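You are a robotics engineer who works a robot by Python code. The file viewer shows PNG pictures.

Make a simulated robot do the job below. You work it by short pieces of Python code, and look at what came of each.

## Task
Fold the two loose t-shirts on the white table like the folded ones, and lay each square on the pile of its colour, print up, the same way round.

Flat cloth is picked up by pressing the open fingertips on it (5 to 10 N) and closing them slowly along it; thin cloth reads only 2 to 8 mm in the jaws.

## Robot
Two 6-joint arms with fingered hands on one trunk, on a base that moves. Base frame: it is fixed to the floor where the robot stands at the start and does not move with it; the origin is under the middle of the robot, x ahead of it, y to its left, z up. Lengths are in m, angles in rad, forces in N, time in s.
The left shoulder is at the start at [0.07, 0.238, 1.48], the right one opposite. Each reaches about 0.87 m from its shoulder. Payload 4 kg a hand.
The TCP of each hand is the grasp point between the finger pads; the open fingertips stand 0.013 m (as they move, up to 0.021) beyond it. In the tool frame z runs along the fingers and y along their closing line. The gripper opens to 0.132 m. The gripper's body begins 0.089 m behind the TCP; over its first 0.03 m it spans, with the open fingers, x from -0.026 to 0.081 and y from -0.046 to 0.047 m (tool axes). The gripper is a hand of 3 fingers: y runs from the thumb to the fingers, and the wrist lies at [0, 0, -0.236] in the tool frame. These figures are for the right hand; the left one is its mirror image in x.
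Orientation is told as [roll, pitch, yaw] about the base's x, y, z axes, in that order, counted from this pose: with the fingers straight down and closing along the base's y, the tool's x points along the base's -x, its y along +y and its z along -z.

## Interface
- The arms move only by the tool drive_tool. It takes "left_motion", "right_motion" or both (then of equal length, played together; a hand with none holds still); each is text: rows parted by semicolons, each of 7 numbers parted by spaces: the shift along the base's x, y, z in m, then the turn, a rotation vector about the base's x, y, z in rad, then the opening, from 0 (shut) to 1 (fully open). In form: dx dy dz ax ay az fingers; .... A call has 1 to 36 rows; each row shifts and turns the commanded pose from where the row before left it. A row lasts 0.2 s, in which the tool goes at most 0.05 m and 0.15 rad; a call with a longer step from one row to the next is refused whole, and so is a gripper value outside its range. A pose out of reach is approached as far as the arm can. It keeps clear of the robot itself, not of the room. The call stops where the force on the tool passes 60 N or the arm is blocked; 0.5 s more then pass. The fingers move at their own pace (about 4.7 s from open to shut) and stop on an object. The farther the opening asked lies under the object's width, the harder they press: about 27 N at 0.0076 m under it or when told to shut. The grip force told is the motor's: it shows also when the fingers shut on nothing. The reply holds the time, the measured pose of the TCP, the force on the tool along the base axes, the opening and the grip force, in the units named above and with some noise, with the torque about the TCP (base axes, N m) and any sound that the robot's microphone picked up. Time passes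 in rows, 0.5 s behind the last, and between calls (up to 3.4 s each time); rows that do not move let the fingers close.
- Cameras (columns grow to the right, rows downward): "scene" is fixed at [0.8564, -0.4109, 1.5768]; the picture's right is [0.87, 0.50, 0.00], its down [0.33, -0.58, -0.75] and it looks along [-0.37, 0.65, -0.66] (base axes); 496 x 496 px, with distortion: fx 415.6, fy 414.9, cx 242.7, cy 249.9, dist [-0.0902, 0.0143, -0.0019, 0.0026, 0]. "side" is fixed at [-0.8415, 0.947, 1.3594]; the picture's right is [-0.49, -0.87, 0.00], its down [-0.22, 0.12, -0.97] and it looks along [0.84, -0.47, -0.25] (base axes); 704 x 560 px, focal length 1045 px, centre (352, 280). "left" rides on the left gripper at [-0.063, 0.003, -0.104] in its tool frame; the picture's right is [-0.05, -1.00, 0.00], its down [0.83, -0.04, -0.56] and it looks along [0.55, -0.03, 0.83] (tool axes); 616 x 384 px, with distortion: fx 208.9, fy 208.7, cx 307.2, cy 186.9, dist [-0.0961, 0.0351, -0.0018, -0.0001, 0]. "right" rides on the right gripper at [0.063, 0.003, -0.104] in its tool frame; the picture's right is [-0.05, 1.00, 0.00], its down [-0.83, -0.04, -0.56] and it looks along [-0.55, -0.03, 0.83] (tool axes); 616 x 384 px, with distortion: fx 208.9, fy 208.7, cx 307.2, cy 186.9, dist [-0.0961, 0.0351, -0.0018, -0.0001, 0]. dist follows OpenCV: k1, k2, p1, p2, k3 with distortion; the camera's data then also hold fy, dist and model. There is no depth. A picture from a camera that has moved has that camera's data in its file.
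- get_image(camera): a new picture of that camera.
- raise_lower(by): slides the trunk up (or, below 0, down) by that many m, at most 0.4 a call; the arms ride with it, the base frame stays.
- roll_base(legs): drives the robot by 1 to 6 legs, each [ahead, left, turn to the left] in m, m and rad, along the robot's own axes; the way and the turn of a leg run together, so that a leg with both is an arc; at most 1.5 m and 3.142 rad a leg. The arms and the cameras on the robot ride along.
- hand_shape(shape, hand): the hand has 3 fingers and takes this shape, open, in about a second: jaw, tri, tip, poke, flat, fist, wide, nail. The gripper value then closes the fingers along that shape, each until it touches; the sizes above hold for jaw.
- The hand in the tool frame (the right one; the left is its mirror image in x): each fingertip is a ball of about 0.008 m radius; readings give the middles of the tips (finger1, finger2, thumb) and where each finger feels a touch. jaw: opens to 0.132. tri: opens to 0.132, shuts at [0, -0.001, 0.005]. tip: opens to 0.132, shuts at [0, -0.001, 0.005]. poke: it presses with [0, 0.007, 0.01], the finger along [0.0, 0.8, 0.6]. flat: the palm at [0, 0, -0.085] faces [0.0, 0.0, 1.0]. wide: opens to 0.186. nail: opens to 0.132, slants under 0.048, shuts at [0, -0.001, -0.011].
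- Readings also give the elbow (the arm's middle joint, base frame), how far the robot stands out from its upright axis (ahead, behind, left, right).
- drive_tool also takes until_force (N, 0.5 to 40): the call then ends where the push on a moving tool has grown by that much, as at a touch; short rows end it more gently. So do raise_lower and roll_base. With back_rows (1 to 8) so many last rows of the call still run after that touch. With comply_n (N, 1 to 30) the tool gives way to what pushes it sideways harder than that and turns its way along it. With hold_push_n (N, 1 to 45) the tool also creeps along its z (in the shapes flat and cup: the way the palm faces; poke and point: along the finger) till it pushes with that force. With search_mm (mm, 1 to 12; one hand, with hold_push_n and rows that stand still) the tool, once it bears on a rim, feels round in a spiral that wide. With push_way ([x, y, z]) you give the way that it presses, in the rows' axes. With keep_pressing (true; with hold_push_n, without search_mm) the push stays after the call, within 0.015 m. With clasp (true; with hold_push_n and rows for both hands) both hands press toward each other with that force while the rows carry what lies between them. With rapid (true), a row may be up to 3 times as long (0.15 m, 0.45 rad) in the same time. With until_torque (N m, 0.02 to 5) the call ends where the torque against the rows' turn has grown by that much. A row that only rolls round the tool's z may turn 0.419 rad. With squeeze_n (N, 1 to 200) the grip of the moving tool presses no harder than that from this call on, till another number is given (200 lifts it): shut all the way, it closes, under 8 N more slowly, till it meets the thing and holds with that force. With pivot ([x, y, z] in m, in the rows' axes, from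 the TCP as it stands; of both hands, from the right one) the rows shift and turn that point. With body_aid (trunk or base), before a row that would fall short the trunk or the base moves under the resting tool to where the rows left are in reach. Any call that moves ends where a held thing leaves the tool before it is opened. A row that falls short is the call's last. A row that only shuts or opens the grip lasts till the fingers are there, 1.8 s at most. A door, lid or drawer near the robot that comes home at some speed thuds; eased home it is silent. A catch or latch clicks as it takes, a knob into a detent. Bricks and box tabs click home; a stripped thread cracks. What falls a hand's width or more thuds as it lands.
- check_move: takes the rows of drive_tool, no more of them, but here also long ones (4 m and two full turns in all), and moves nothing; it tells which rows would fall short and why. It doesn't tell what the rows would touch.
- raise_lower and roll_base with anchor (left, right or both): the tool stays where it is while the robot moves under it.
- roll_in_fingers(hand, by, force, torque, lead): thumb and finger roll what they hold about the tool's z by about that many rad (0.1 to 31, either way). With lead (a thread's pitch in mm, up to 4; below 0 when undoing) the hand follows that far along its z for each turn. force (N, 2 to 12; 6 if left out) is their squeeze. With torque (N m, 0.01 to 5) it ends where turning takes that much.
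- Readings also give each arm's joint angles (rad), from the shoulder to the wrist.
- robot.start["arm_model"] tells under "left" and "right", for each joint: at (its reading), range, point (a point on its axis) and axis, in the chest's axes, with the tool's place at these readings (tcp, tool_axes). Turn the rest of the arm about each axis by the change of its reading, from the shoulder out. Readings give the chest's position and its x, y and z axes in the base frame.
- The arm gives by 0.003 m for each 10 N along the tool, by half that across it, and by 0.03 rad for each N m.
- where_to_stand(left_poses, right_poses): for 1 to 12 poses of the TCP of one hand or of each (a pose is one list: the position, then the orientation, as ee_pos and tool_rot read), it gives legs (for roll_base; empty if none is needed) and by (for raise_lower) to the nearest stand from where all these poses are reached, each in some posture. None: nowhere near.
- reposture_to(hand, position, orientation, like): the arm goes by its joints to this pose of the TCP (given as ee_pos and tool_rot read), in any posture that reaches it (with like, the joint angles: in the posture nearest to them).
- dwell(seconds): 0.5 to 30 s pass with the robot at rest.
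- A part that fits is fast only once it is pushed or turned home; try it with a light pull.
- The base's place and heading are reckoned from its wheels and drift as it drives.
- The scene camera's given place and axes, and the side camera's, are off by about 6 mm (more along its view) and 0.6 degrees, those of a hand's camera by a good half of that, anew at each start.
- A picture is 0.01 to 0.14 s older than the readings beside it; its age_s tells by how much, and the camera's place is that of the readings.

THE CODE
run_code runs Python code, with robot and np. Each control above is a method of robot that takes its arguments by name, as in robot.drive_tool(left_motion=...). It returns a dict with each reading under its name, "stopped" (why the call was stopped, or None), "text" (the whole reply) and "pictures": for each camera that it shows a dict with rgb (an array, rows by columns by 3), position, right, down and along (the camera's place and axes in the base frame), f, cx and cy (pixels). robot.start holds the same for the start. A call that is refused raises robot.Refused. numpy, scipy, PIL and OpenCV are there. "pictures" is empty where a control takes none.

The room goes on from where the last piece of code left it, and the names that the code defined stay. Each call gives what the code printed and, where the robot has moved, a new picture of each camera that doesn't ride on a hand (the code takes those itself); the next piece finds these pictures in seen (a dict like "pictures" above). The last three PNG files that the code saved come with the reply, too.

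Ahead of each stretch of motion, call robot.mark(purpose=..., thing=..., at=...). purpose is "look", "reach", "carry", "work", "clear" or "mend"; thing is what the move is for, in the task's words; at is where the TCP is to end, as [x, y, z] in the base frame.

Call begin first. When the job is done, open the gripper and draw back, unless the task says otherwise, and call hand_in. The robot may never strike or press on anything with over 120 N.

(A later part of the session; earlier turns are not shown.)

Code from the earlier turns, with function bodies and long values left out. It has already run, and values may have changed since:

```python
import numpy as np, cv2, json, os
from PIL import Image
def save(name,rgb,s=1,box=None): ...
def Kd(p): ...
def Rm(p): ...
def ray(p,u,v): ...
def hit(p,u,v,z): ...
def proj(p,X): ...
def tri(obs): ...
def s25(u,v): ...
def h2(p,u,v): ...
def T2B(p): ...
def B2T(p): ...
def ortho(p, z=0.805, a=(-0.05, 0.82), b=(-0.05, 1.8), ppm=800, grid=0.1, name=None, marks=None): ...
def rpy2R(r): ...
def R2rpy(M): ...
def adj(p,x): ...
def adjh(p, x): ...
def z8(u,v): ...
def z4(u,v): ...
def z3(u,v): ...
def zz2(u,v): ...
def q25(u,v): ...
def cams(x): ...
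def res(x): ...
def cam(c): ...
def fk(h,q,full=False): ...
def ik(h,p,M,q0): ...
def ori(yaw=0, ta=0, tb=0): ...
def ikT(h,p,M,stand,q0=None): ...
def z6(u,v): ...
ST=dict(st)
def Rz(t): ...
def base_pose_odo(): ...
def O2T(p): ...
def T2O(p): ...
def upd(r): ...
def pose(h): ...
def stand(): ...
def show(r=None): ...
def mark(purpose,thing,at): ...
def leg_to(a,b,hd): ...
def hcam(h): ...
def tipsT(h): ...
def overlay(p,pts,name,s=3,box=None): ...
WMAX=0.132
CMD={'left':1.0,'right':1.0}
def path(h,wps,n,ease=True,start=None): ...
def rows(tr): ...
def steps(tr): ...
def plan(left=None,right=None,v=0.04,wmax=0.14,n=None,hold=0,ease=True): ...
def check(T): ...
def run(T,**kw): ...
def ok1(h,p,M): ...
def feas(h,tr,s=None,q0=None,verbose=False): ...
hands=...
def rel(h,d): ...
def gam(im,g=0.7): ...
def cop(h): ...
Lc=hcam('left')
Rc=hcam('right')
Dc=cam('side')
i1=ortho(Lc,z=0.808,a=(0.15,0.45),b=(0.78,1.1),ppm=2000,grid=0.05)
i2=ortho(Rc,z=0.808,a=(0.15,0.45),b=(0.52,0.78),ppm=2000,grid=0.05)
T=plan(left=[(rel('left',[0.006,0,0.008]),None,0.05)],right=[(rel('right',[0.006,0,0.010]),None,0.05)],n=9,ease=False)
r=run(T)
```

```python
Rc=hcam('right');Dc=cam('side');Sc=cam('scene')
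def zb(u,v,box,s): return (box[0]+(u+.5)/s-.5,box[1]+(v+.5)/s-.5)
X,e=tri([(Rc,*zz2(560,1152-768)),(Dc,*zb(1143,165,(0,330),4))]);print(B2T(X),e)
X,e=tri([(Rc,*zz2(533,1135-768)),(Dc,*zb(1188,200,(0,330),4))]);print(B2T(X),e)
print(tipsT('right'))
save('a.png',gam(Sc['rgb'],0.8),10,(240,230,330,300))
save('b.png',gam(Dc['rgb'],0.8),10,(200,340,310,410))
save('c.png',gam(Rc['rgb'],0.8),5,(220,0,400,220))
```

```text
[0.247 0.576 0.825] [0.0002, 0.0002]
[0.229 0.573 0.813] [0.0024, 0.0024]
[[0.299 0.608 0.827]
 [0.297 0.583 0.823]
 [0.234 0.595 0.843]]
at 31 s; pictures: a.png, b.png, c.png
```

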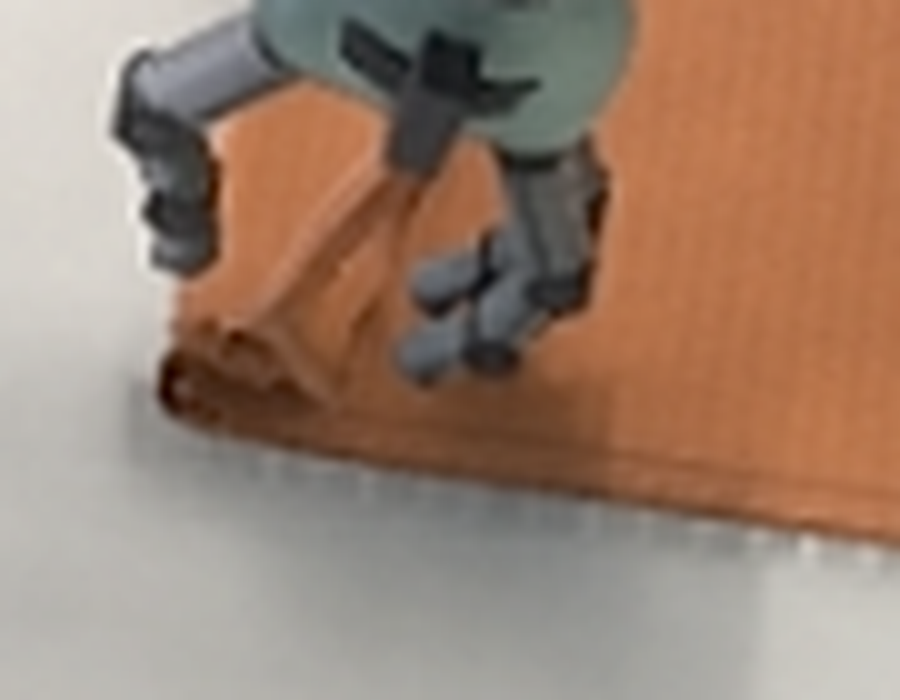

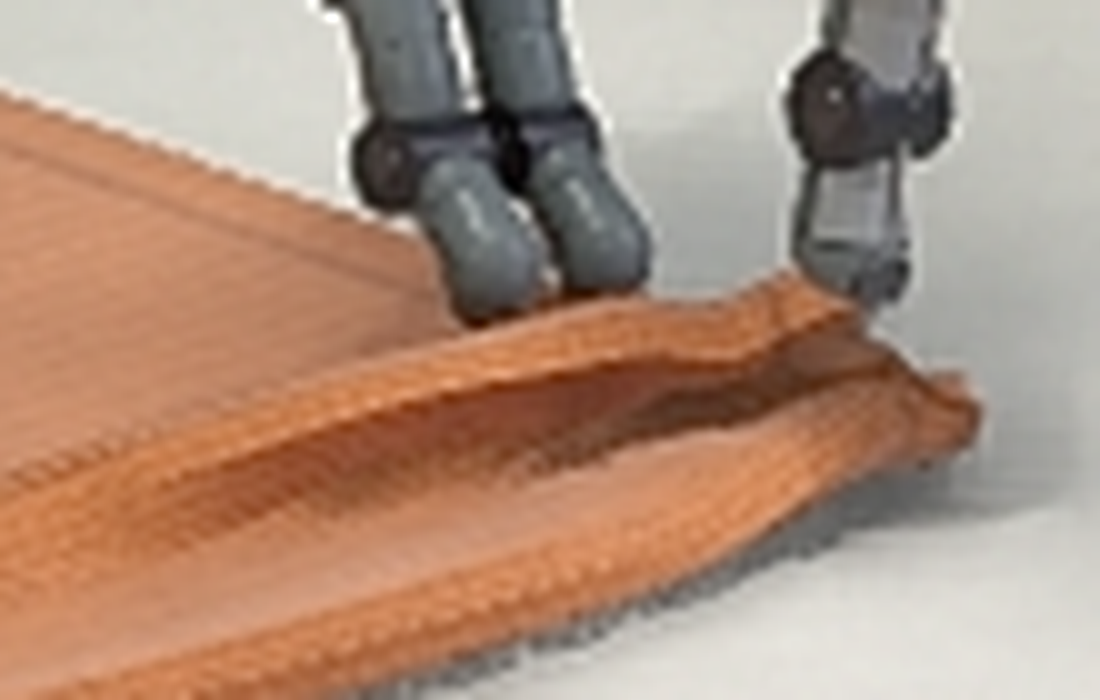

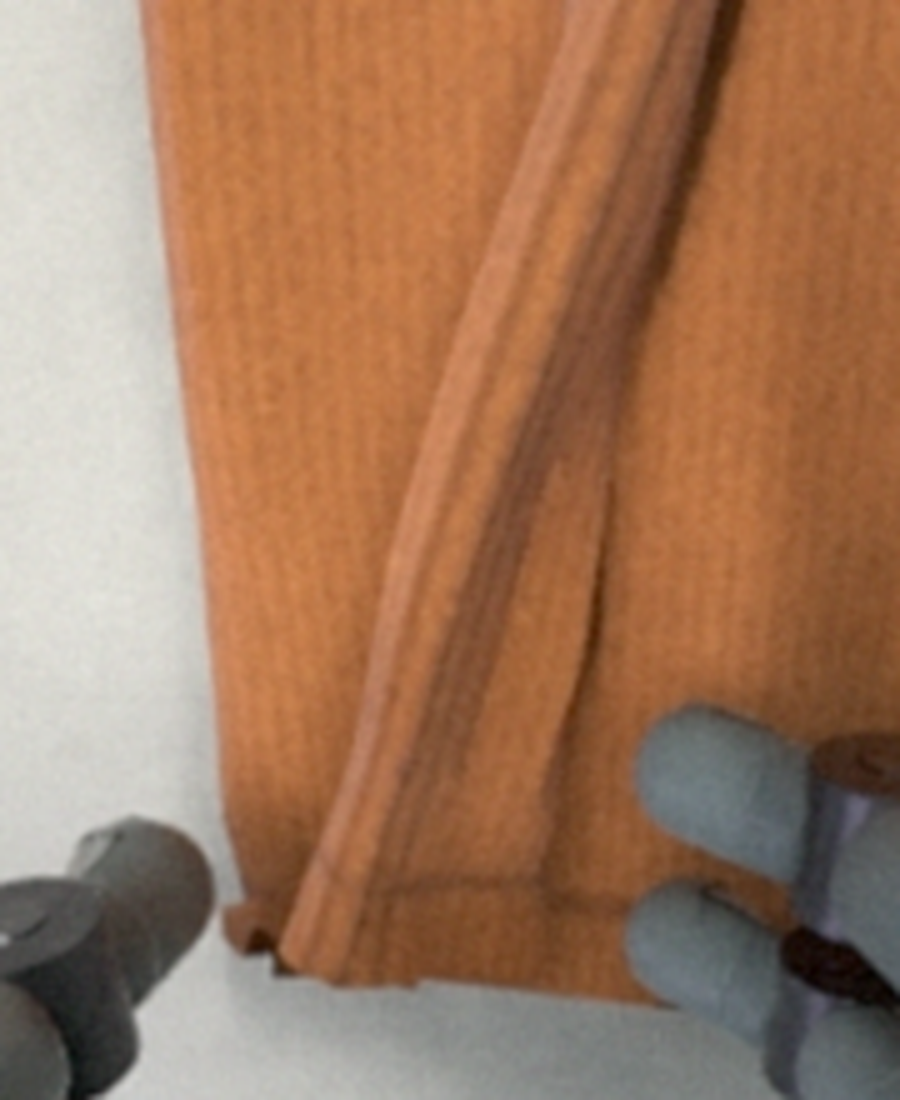

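```python
def at_tip(h,p,M,i=2):
    ft=np.array(ST[h+'_fingertips']);t=ft[i] if i==2 else ft[:2].mean(0)
    return np.array(p)-M@t
M=ori(-90,10,20);M2=ori(-90,10,14)
T=plan(right=[(at_tip('right',[0.232,0.62,0.842],ori(-90,0,16)),ori(-90,0,16),None,1),(at_tip('right',[0.236,0.640,0.831],M),M,None,1),(at_tip('right',[0.258,0.632,0.825],M),M,None,1),(at_tip('right',[0.282,0.605,0.822],M2),M2,None,1.2),(at_tip('right',[0.31,0.59,0.821],M2),M2,None,1),(at_tip('right',[0.335,0.588,0.84],M2),M2,None,0.8)],n=18,ease=False)
feas('right',T['right']);r=check(T)
if 'fall short' not in r['text']:
    mark('work','orange t-shirt',T['right'][-1][0])
    r=run(T)
    save('b.png',gam(cam('side')['rgb'],0.9),4,(0,330,320,500));hands(s=1.5)
```

```text
right max err 0.000  body margin 0.043  wrist margin 0.02  elbow min 1.50  elbow z min 1.03
18 rows: every row is in reach
right fingertips at the last pose, as now bent (base frame): [[0.646, 0.364, 0.854], [0.655, 0.343, 0.848], [0.588, 0.332, 0.84]]
left [0.372 0.925 0.843] rpy [-12. -10. -89.] w 0.0484 gf 0.0 F [-0.101 -0.283 -0.2  ]
right [0.369 0.586 0.849] rpy [ 10.  14. -89.] w 0.0499 gf 0.0 F [-0.034 -0.094  0.2  ]
stand [-0.16   0.762  0.797  1.35 ] t 35.0
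at 35 s; pictures: scene, side, b.png, h.png
```

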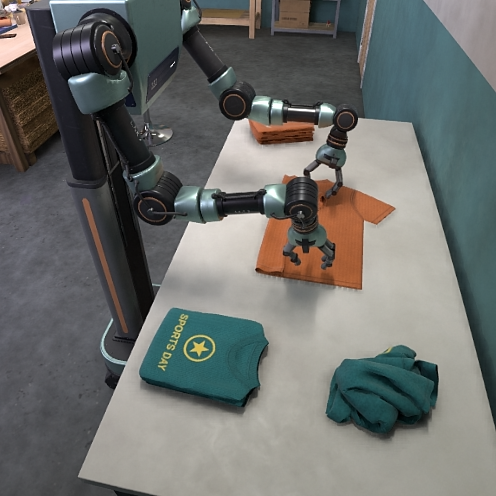

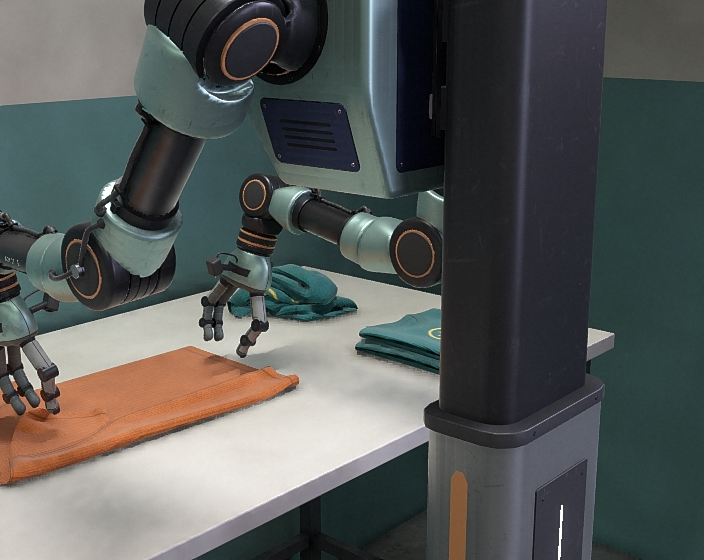

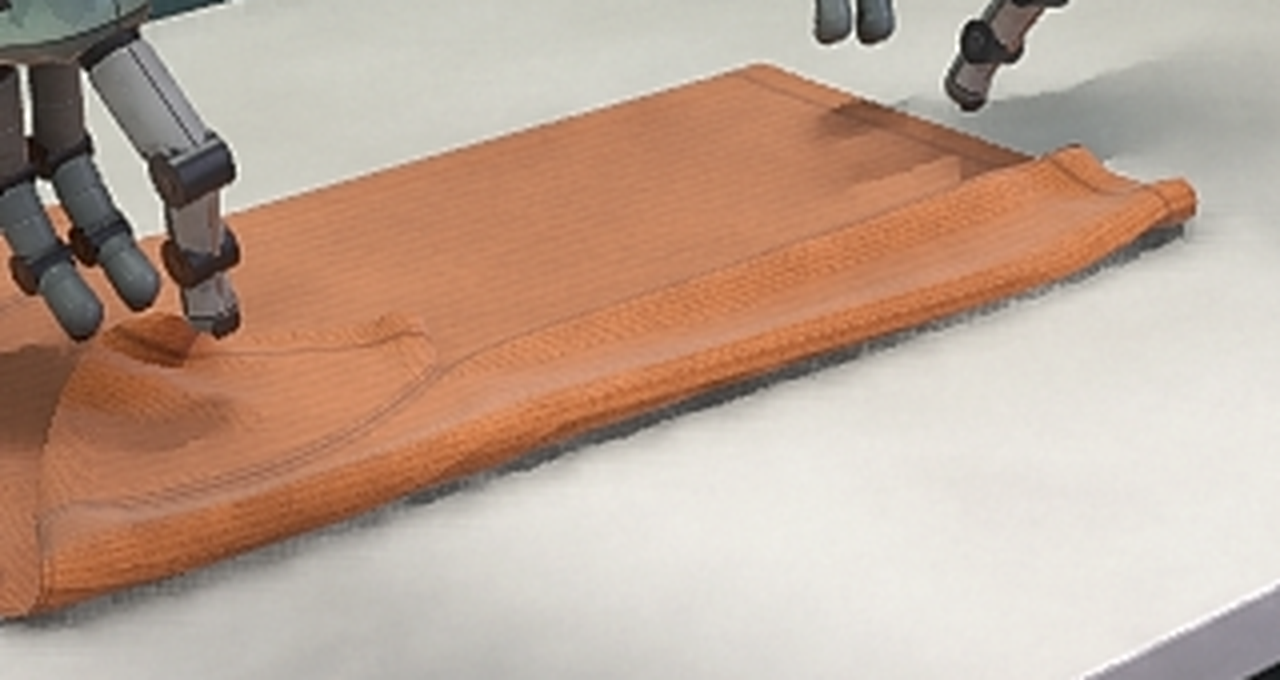

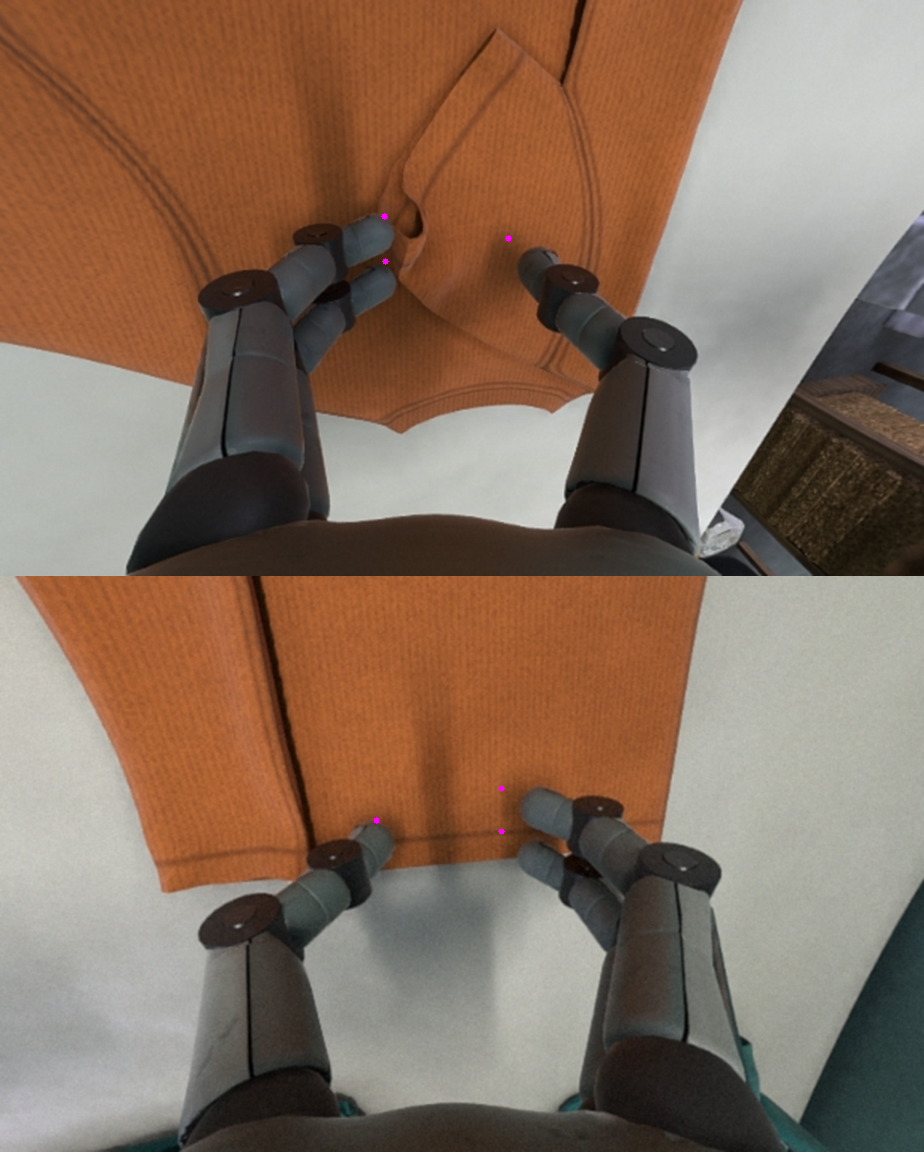

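```python
s2=(-0.03,0.75,0,1.33)
feas('left',[([0.59,0.915,0.815],ori(-90,2,0),0),([0.55,0.917,0.88],ori(-90,0,-3),0),([0.44,0.922,0.915],ori(-90,10,-8),0),([0.35,0.927,0.88],ori(-90,18,-14),0),([0.305,0.929,0.84],ori(-90,22,-17),0),([0.26,0.929,0.85],ori(-90,15,-17),0)],s=s2,verbose=True)
feas('right',[([0.47,0.58,0.815],ori(-90,2,0),0),([0.44,0.58,0.86],ori(-90,10,6),0),([0.385,0.583,0.83],ori(-90,30,12),0),([0.31,0.583,0.83],ori(-90,0,12),0)],s=s2,verbose=True)
mark('reach','orange t-shirt',[0.59,0.915,0.815])
r=upd(robot.roll_base(legs=[leg_to(-0.025,0.752,0)]));show(r)
```

```text
left [0.59, 0.915, 0.815] [ 0.733 -0.124  0.     0.723 -0.095 -1.428  0.094] 0.0 0.118
left [0.55, 0.917, 0.88] [ 0.574 -0.124  0.     1.201 -0.052 -1.775  0.057] 0.0 0.097
left [0.44, 0.922, 0.915] [ 0.129 -0.136  0.     1.946  0.004 -1.901  0.007] 0.0 0.021
left [0.35, 0.927, 0.88] [-0.301 -0.021  0.     2.227  0.224 -1.609  0.036] 0.0 0.119
left [0.305, 0.929, 0.84] [-0.533  0.065  0.     2.227  0.342 -1.299  0.019] 0.0 0.18
left [0.26, 0.929, 0.85] [-0.595  0.085  0.     2.32   0.352 -1.443  0.063] 0.0 0.2
left max err 0.000  body margin 0.021  wrist margin 0.10  elbow min 0.72  elbow z min 1.02
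right [0.47, 0.58, 0.815] [ 0.252 -0.181  0.     1.467 -0.178 -1.687  0.019] 0.0 -0.021
right [0.44, 0.58, 0.86] [ 0.074 -0.165  0.     1.828 -0.062 -1.729 -0.017] 0.0 -0.009
right [0.385, 0.583, 0.83] [-0.369 -0.125  0.     2.057  0.13  -1.178 -0.094] 0.0 0.006
right [0.31, 0.583, 0.83] [-0.222 -0.111  0.     2.04   0.103 -1.823  0.002] 0.0 0.038
right max err 0.000  body margin -0.021  wrist margin 0.18  elbow min 1.47  elbow z min 1.01
left [0.51  0.908 0.844] rpy [-12. -10. -90.] w 0.0486 gf 0.0 F [-0.034 -0.094 -0.1  ]
right [0.502 0.569 0.85 ] rpy [ 10.  14. -89.] w 0.0499 gf 0.0 F [ 0.   0.  -0.1]
stand [-0.025  0.749 -0.005  1.35 ] t 37.0
at 37 s; pictures: scene, side
```

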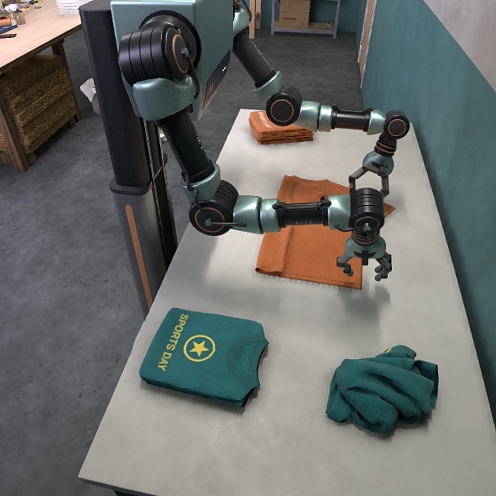

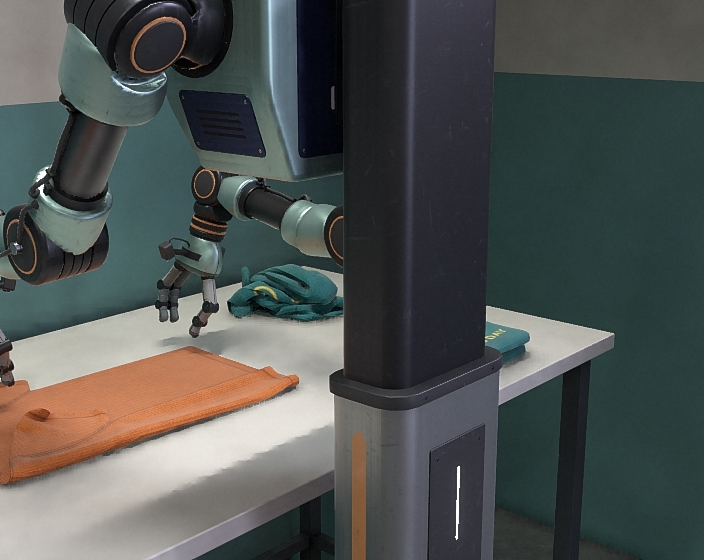

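```python
Lc=hcam('left');Rc=hcam('right')
i1=ortho(Lc,z=0.804,a=(0.35,0.66),b=(0.80,1.08),ppm=2000,grid=0.05)
i2=ortho(Rc,z=0.804,a=(0.35,0.66),b=(0.50,0.72),ppm=2000,grid=0.05)
Image.fromarray(np.hstack([i1,i2])).save('a.png')
```

```text
at 37 s; pictures: a.png
```

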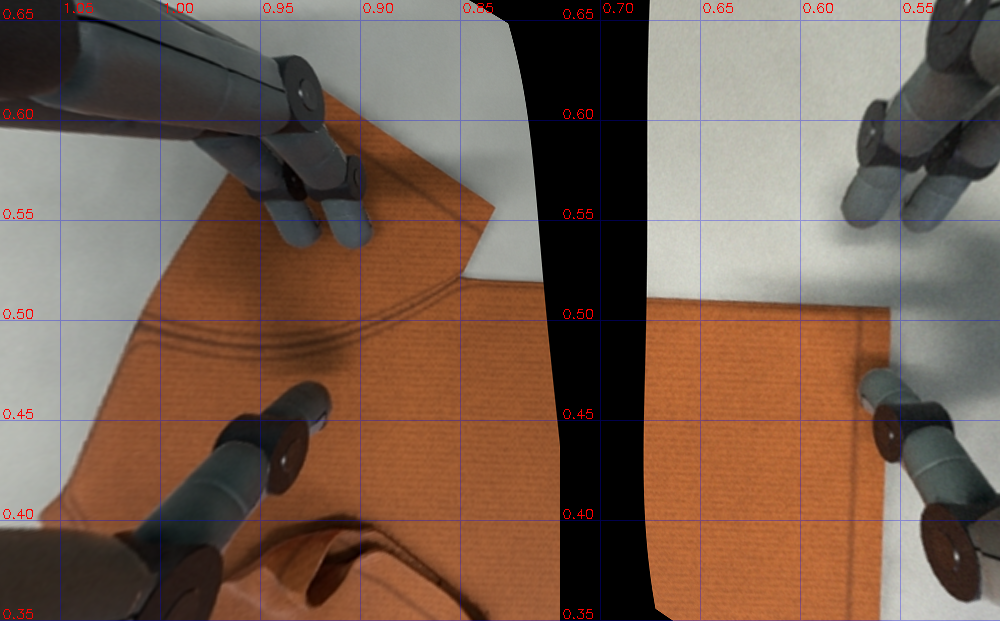

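```python
VL=ori(-90,1.5,0);VR=ori(-90,2,5)
T=plan(left=[([0.56,0.918,0.842],ori(-90,-2,-2),0.032,5),([0.577,0.921,0.832],VL,0.03,2),([0.577,0.921,0.819],VL,0.03,2)],right=[([0.484,0.578,0.84],ori(-90,3,6),0.032,5),([0.478,0.581,0.832],VR,0.03,2),([0.478,0.581,0.819],VR,0.03,2)],n=10,ease=False)
r=check(T)
if 'fall short' not in r['text']:
    r=run(T)
    r=run(plan(left=[(None,None,None)],right=[(None,None,None)],n=5),hold_push_n=8)
    cop('left');cop('right');print(tipsT('left'),tipsT('right'));hands(s=2)
```

```text
10 rows: every row is in reach
left fingertips at the last pose, as now bent (base frame): [[0.737, 0.727, 0.814], [0.73, 0.75, 0.814], [0.671, 0.716, 0.814]]
right fingertips at the last pose, as now bent (base frame): [[0.752, 0.397, 0.816], [0.76, 0.374, 0.814], [0.693, 0.363, 0.814]]
left [0.576 0.922 0.819] rpy [  1.  -0. -90.] w 0.0295 gf 0.0 F [-0.383 -0.182 -0.2  ]
right [0.478 0.581 0.819] rpy [  2.   5. -90.] w 0.0294 gf 0.1 F [0.161 0.155 0.   ]
stand [-0.025  0.749 -0.005  1.35 ] t 40.0
left [0.577 0.922 0.816] rpy [  1.  -0. -90.] w 0.0301 gf 0.0 F [-1.56  -0.506  9.1  ]
right [0.478 0.581 0.816] rpy [  2.   5. -90.] w 0.0315 gf 0.0 F [-0.511 -0.243  7.9  ]
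stand [-0.025  0.749 -0.005  1.35 ] t 41.5
left centre of pressure (da,db) [-0.017 -0.003]
right centre of pressure (da,db) [-0.025 -0.002]
[[0.6   0.909 0.811]
 [0.6   0.934 0.811]
 [0.553 0.922 0.811]] [[0.502 0.593 0.813]
 [0.501 0.57  0.811]
 [0.454 0.583 0.811]]
at 42 s; pictures: scene, side, h.png
```

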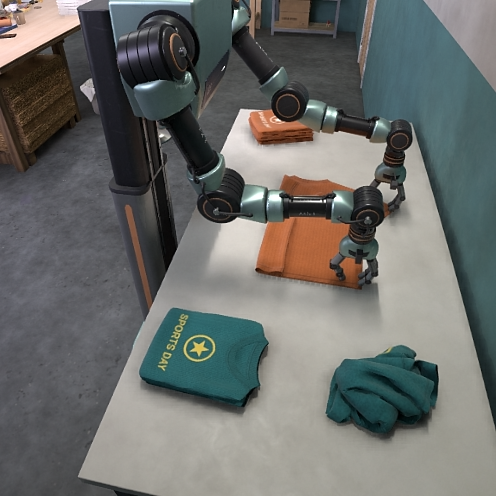

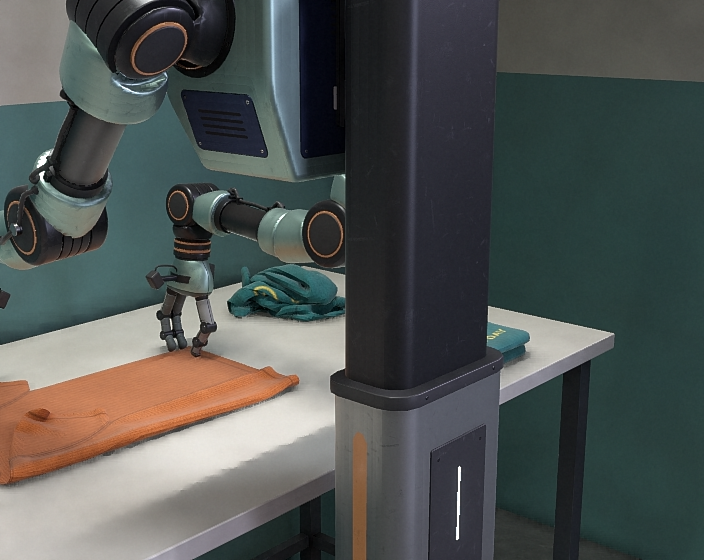

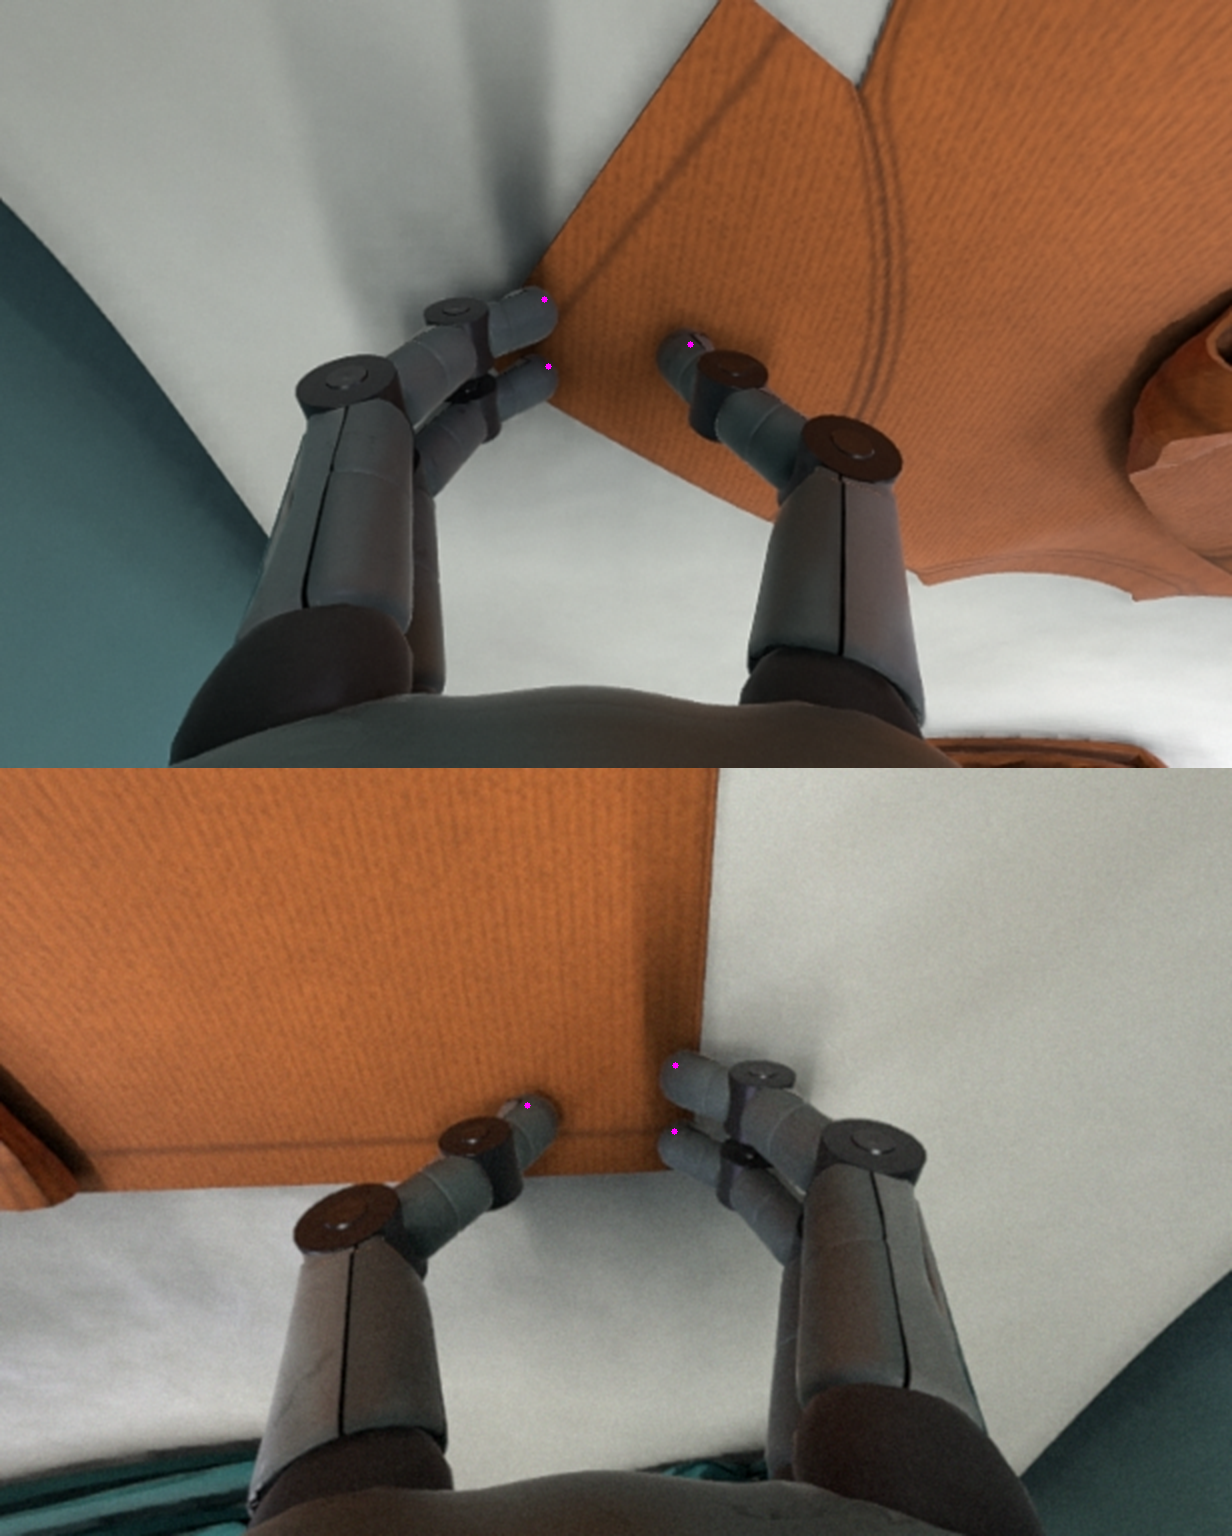

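```python
VL=ori(-90,0.3,0);VR=ori(-90,0,5)
r=run(plan(left=[(None,VL,None)],right=[(None,VR,None)],n=1,hold=2),hold_push_n=8);cop('left');cop('right')
def close_on(shifts,n=9,push=8,hold=4):
    T={}
    for h,d in shifts.items():
        p0,M0=pose(h);w0=CMD[h]*WMAX;tr=[(p0,M0,w0)]
        for i in range(1,n+hold+1):
            tr.append((p0+np.array(d,float)*min(1,i/(n-1)),M0,w0*max(0,1-(i-1)/(n-1))))
        T[h]=tr
    return run(T,hold_push_n=push)
r=close_on({'left':[-0.015,0,0],'right':[-0.015,0,0]})
print(ST['left_fingertips'],ST['right_fingertips']);hands(s=2)
```

```text
left [0.577 0.922 0.816] rpy [  1.   0. -90.] w 0.03 gf 0.0 F [-1.164  0.308  7.3  ]
right [0.479 0.582 0.816] rpy [  0.   5. -90.] w 0.0297 gf 0.2 F [-0.021  0.538  7.7  ]
stand [-0.025  0.749 -0.005  1.35 ] t 42.5
left centre of pressure (da,db) [-0.017 -0.004]
right centre of pressure (da,db) [-0.015 -0.004]
left [0.563 0.922 0.812] rpy [  1.   0. -90.] w 0.0083 gf 26.9 F [ 1.702 -0.288  8.6  ]
right [0.464 0.583 0.813] rpy [  0.   5. -90.] w 0.0069 gf 26.9 F [1.527 0.412 9.6  ]
stand [-0.025  0.749 -0.005  1.35 ] t 45.8
[[-0.0119, 0.0064, 0.0025], [0.0115, 0.0085, 0.0031], [-0.0004, -0.0046, -0.0002]] [[0.0123, 0.0062, 0.0031], [-0.0126, 0.0076, 0.0035], [0.0007, -0.0045, -0.0001]]
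at 46 s; pictures: scene, side, h.png
```

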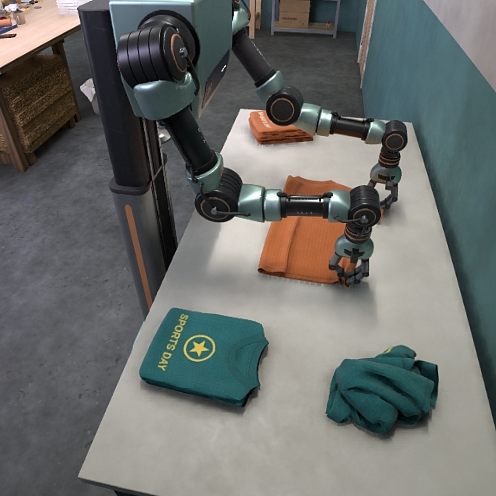

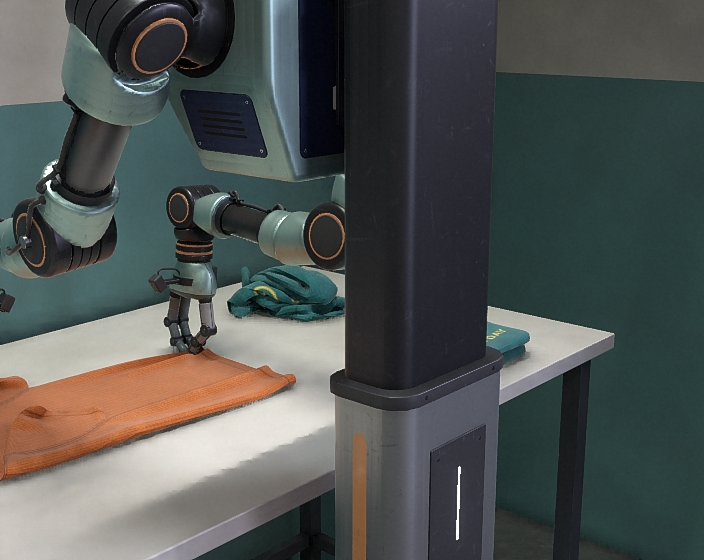

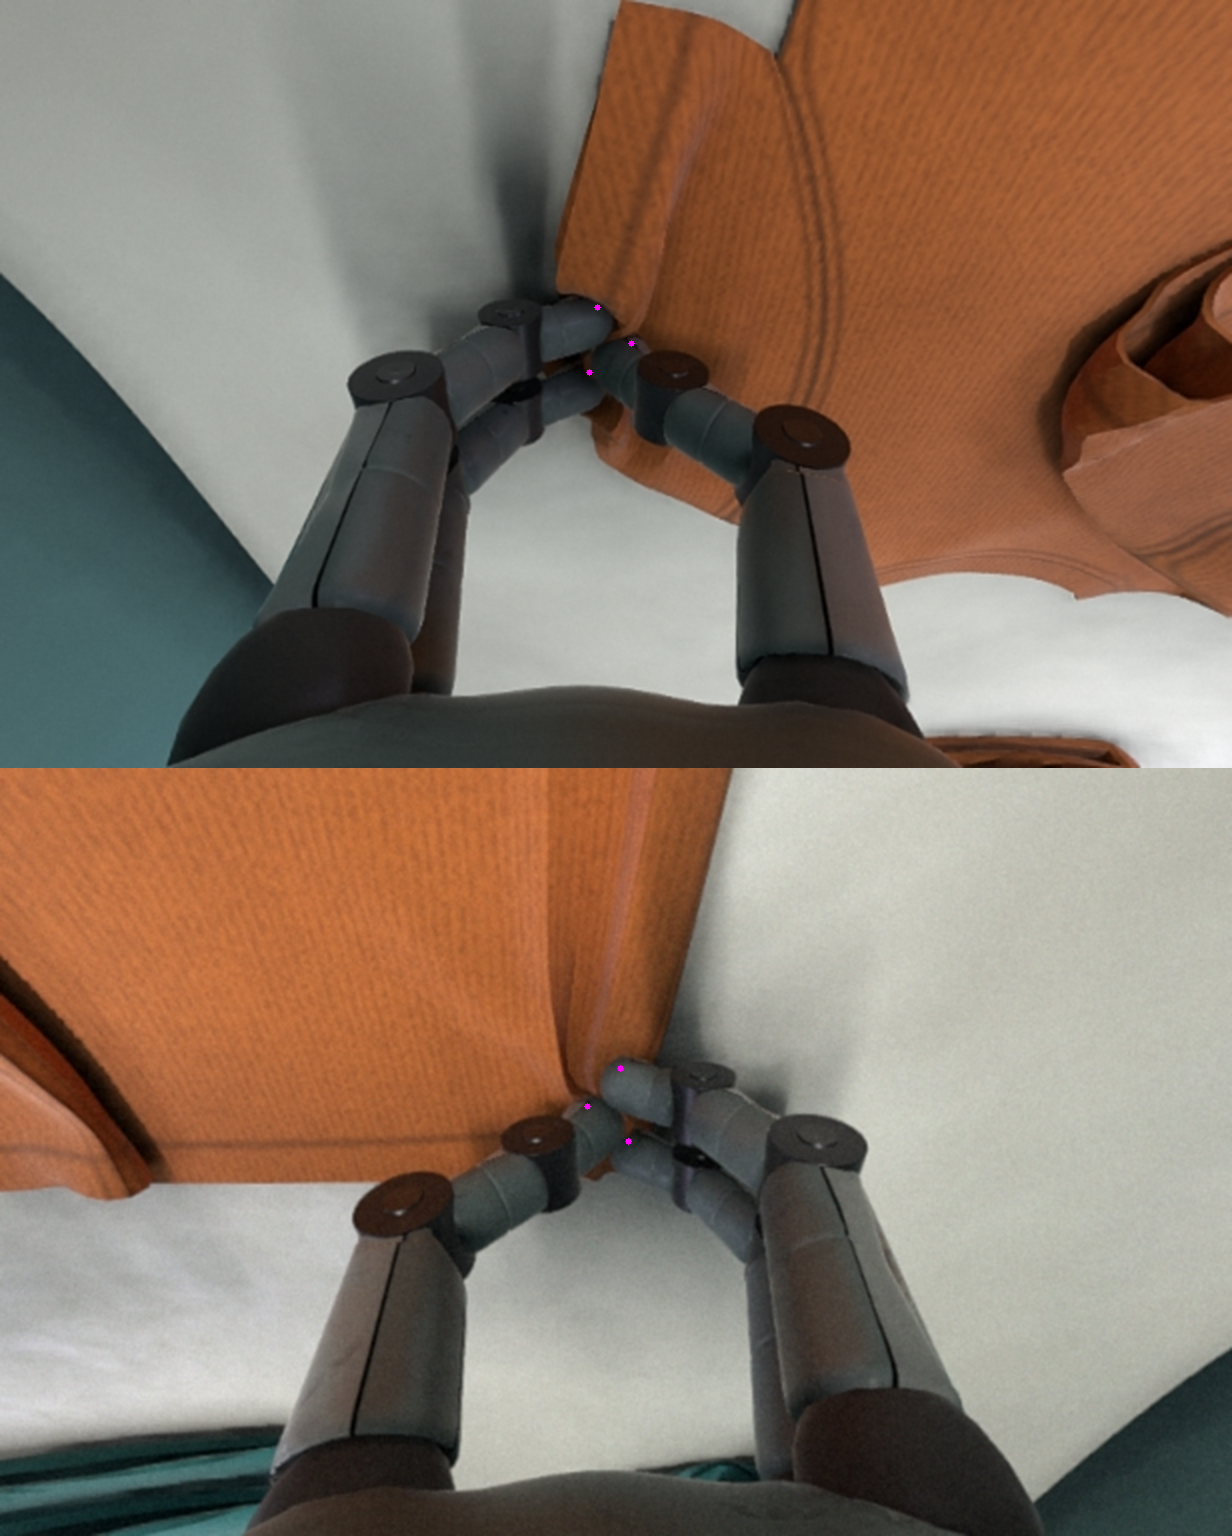

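```python
Sc=cam('scene');Lc=hcam('left');Rc=hcam('right');Dc=cam('side')
ortho(Sc,z=0.808,a=(0.15,0.62),b=(0.5,1.12),ppm=1600,grid=0.05,name='a.png');
i1=ortho(Lc,z=0.806,a=(0.2,0.62),b=(0.80,1.1),ppm=1800,grid=0.05)
i2=ortho(Rc,z=0.806,a=(0.2,0.62),b=(0.50,0.72),ppm=1800,grid=0.05)
Image.fromarray(np.hstack([i1,i2])).save('b.png')
```

```text
at 46 s; pictures: a.png, b.png
```

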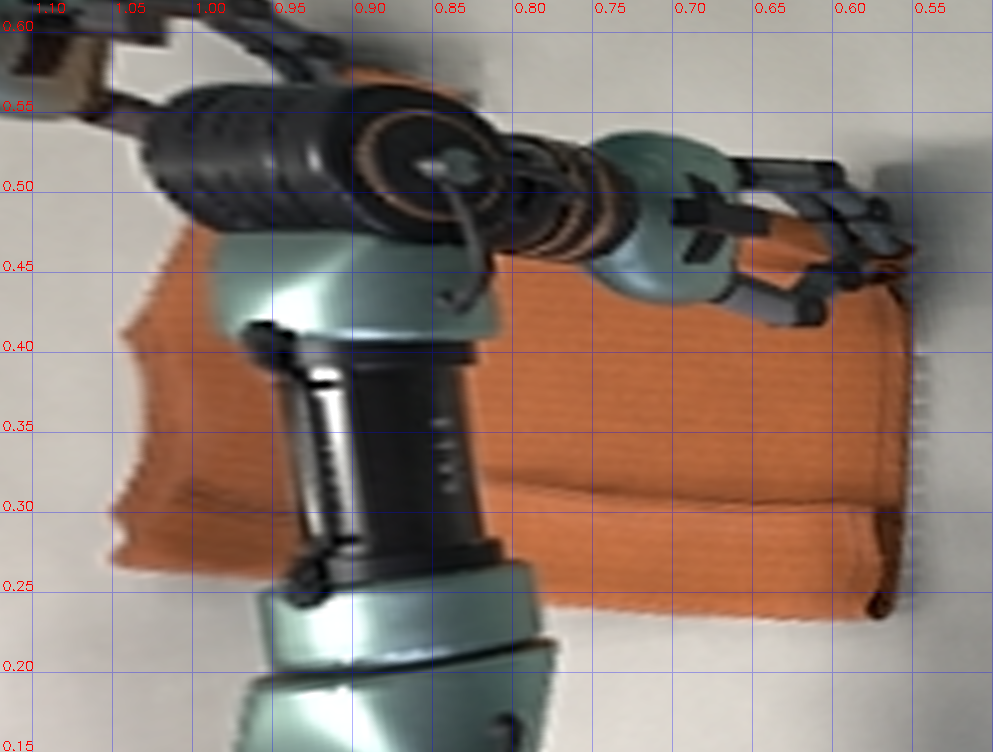

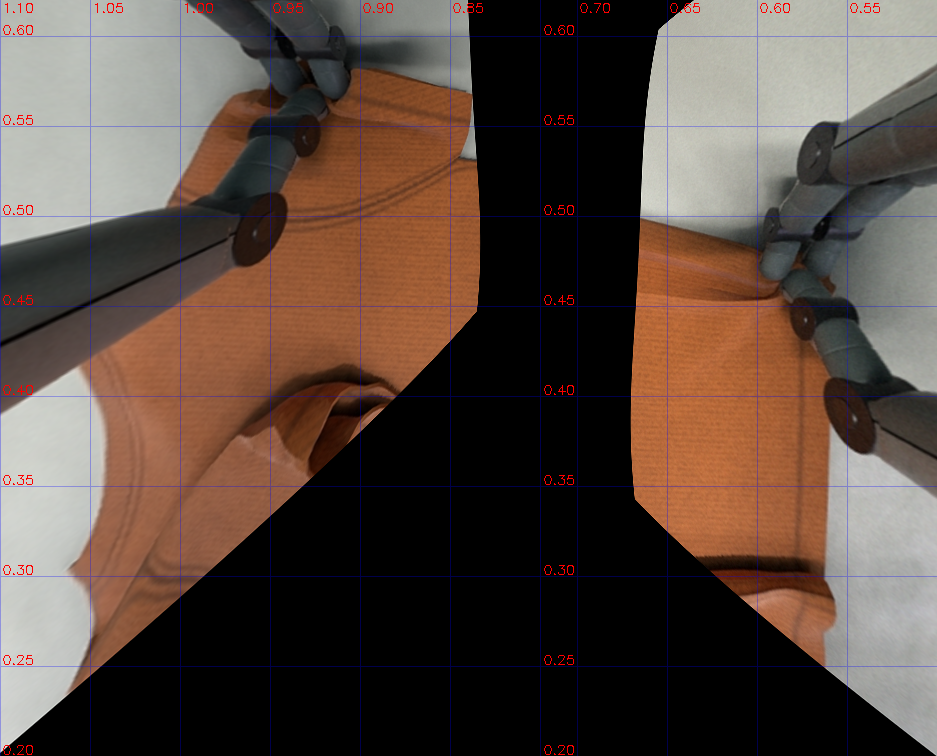

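```python
T=plan(left=[([0.552,0.923,0.858],ori(-90,0,-3),0,1),([0.51,0.926,0.895],ori(-90,5,-6),0,1),([0.455,0.929,0.905],ori(-90,11,-9),0,1),([0.395,0.932,0.885],ori(-90,18,-12),0,1),([0.355,0.935,0.848],ori(-90,25,-14),0,1)],
       right=[([0.462,0.583,0.836],ori(-90,3,6),0,1),([0.45,0.584,0.852],ori(-90,9,8),0,1),([0.43,0.585,0.857],ori(-90,17,11),0,1),([0.408,0.586,0.848],ori(-90,25,13),0,1),([0.393,0.587,0.828],ori(-90,32,14),0,1)],n=18)
for h in T: feas(h,T[h])
r=check(T)
if 'fall short' not in r['text']:
    mark('work','orange t-shirt',[0.355,0.935,0.848])
    r=run(T);hands(s=2)
    Lc=hcam('left');Rc=hcam('right')
    i1=ortho(Lc,z=0.808,a=(0.2,0.55),b=(0.80,1.1),ppm=1800,grid=0.05)
    i2=ortho(Rc,z=0.808,a=(0.2,0.55),b=(0.50,0.75),ppm=1800,grid=0.05)
    Image.fromarray(np.hstack([i1,i2])).save('b.png')
```

```text
left max err 0.000  body margin 0.071  wrist margin 0.20  elbow min 0.87  elbow z min 1.03
right max err 0.000  body margin 0.019  wrist margin 0.31  elbow min 1.43  elbow z min 1.03
18 rows: every row is in reach
left fingertips at the last pose, as now bent (base frame): [[0.497, 0.656, 0.847], [0.493, 0.679, 0.841], [0.485, 0.664, 0.842]]
right fingertips at the last pose, as now bent (base frame): [[0.643, 0.363, 0.827], [0.653, 0.342, 0.822], [0.638, 0.349, 0.821]]
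left [0.353 0.935 0.843] rpy [ 25. -13. -94.] w 0.0076 gf 26.7 F [-0.302 -0.848 -0.6  ]
right [0.391 0.587 0.823] rpy [ 32.  14. -86.] w 0.0048 gf 27.1 F [0.195 0.249 0.4  ]
stand [-0.025  0.749 -0.005  1.35 ] t 50.9
at 51 s; pictures: scene, side, h.png, b.png
```

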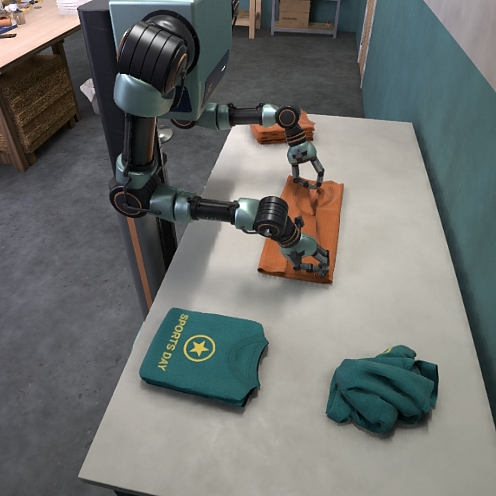

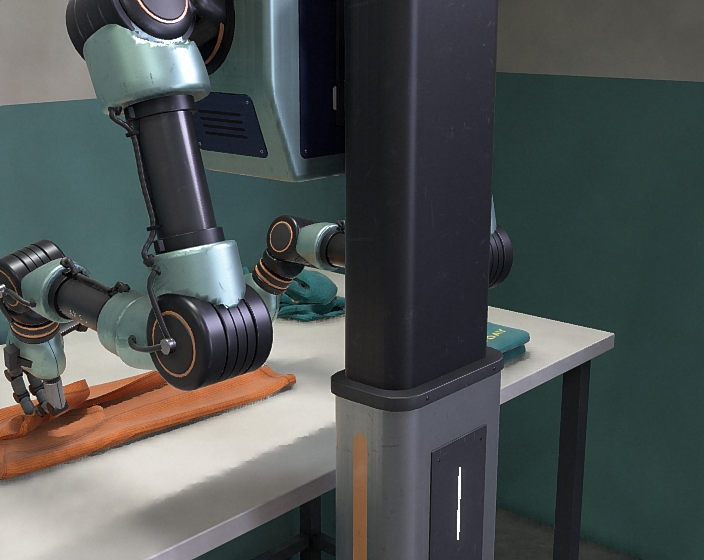

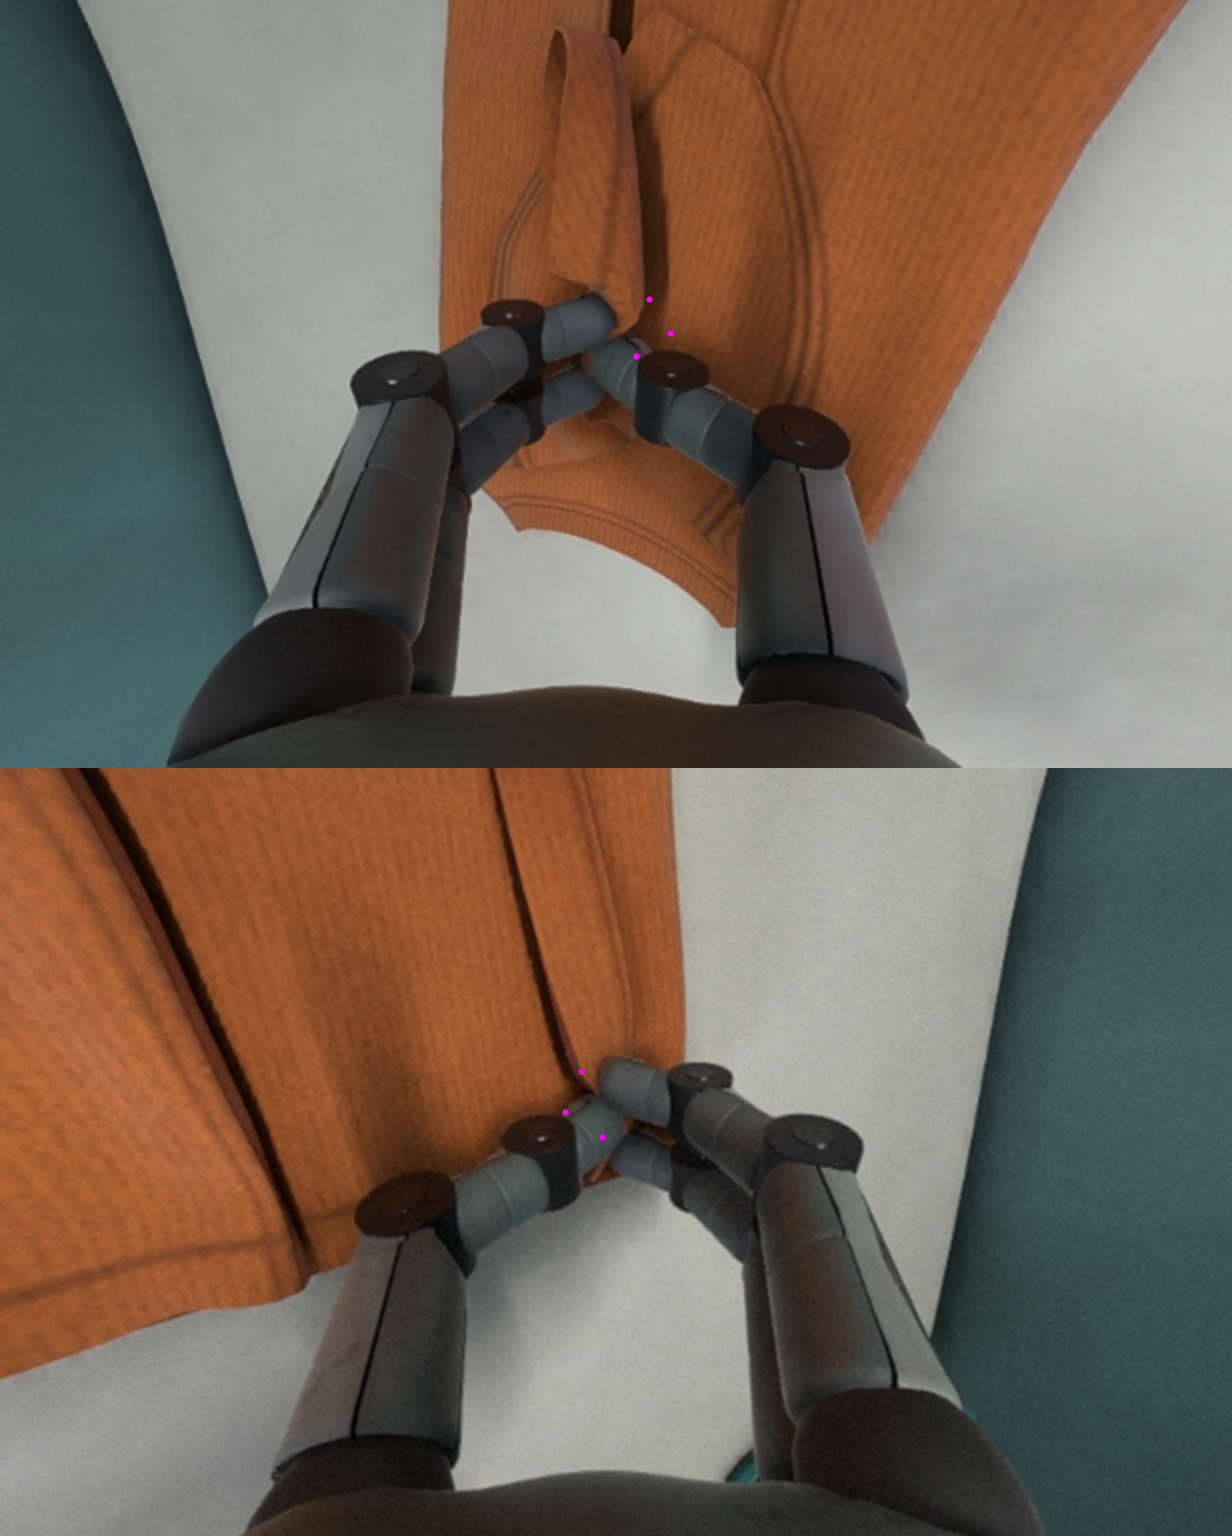

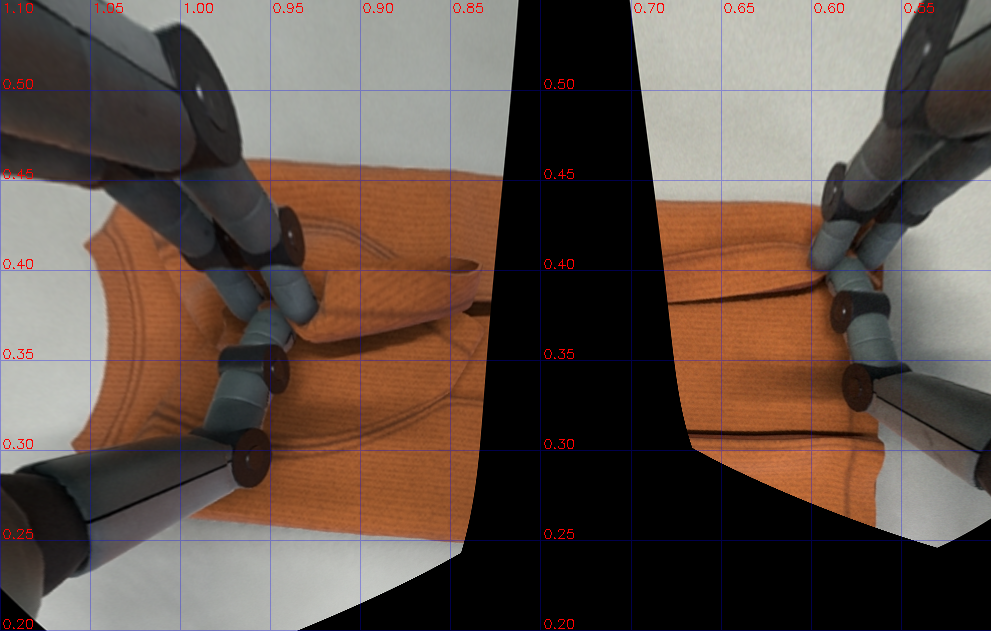

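```python
T=plan(left=[(rel('left',[-0.007,0,0]),None,0,2),(rel('left',[-0.012,0,0.016]),ori(-90,15,-14),0.05,9)],right=[(rel('right',[-0.006,0,0]),None,0,2),(rel('right',[-0.012,0,0.018]),ori(-90,15,12),0.05,9)],n=11,ease=False)
mark('clear','orange t-shirt',T['left'][-1][0])
r=run(T);hands(s=2)
save('b.png',gam(cam('scene')['rgb'],0.9),7,(240,160,370,300))
```

```text
left [0.342 0.935 0.859] rpy [ 15. -14. -92.] w 0.0501 gf 0.0 F [-0.295 -0.532 -1.   ]
right [0.379 0.587 0.841] rpy [ 15.  11. -89.] w 0.049 gf 0.0 F [ 0.161  0.155 -0.1  ]
stand [-0.025  0.749 -0.005  1.35 ] t 53.9
at 54 s; pictures: scene, side, h.png, b.png
```

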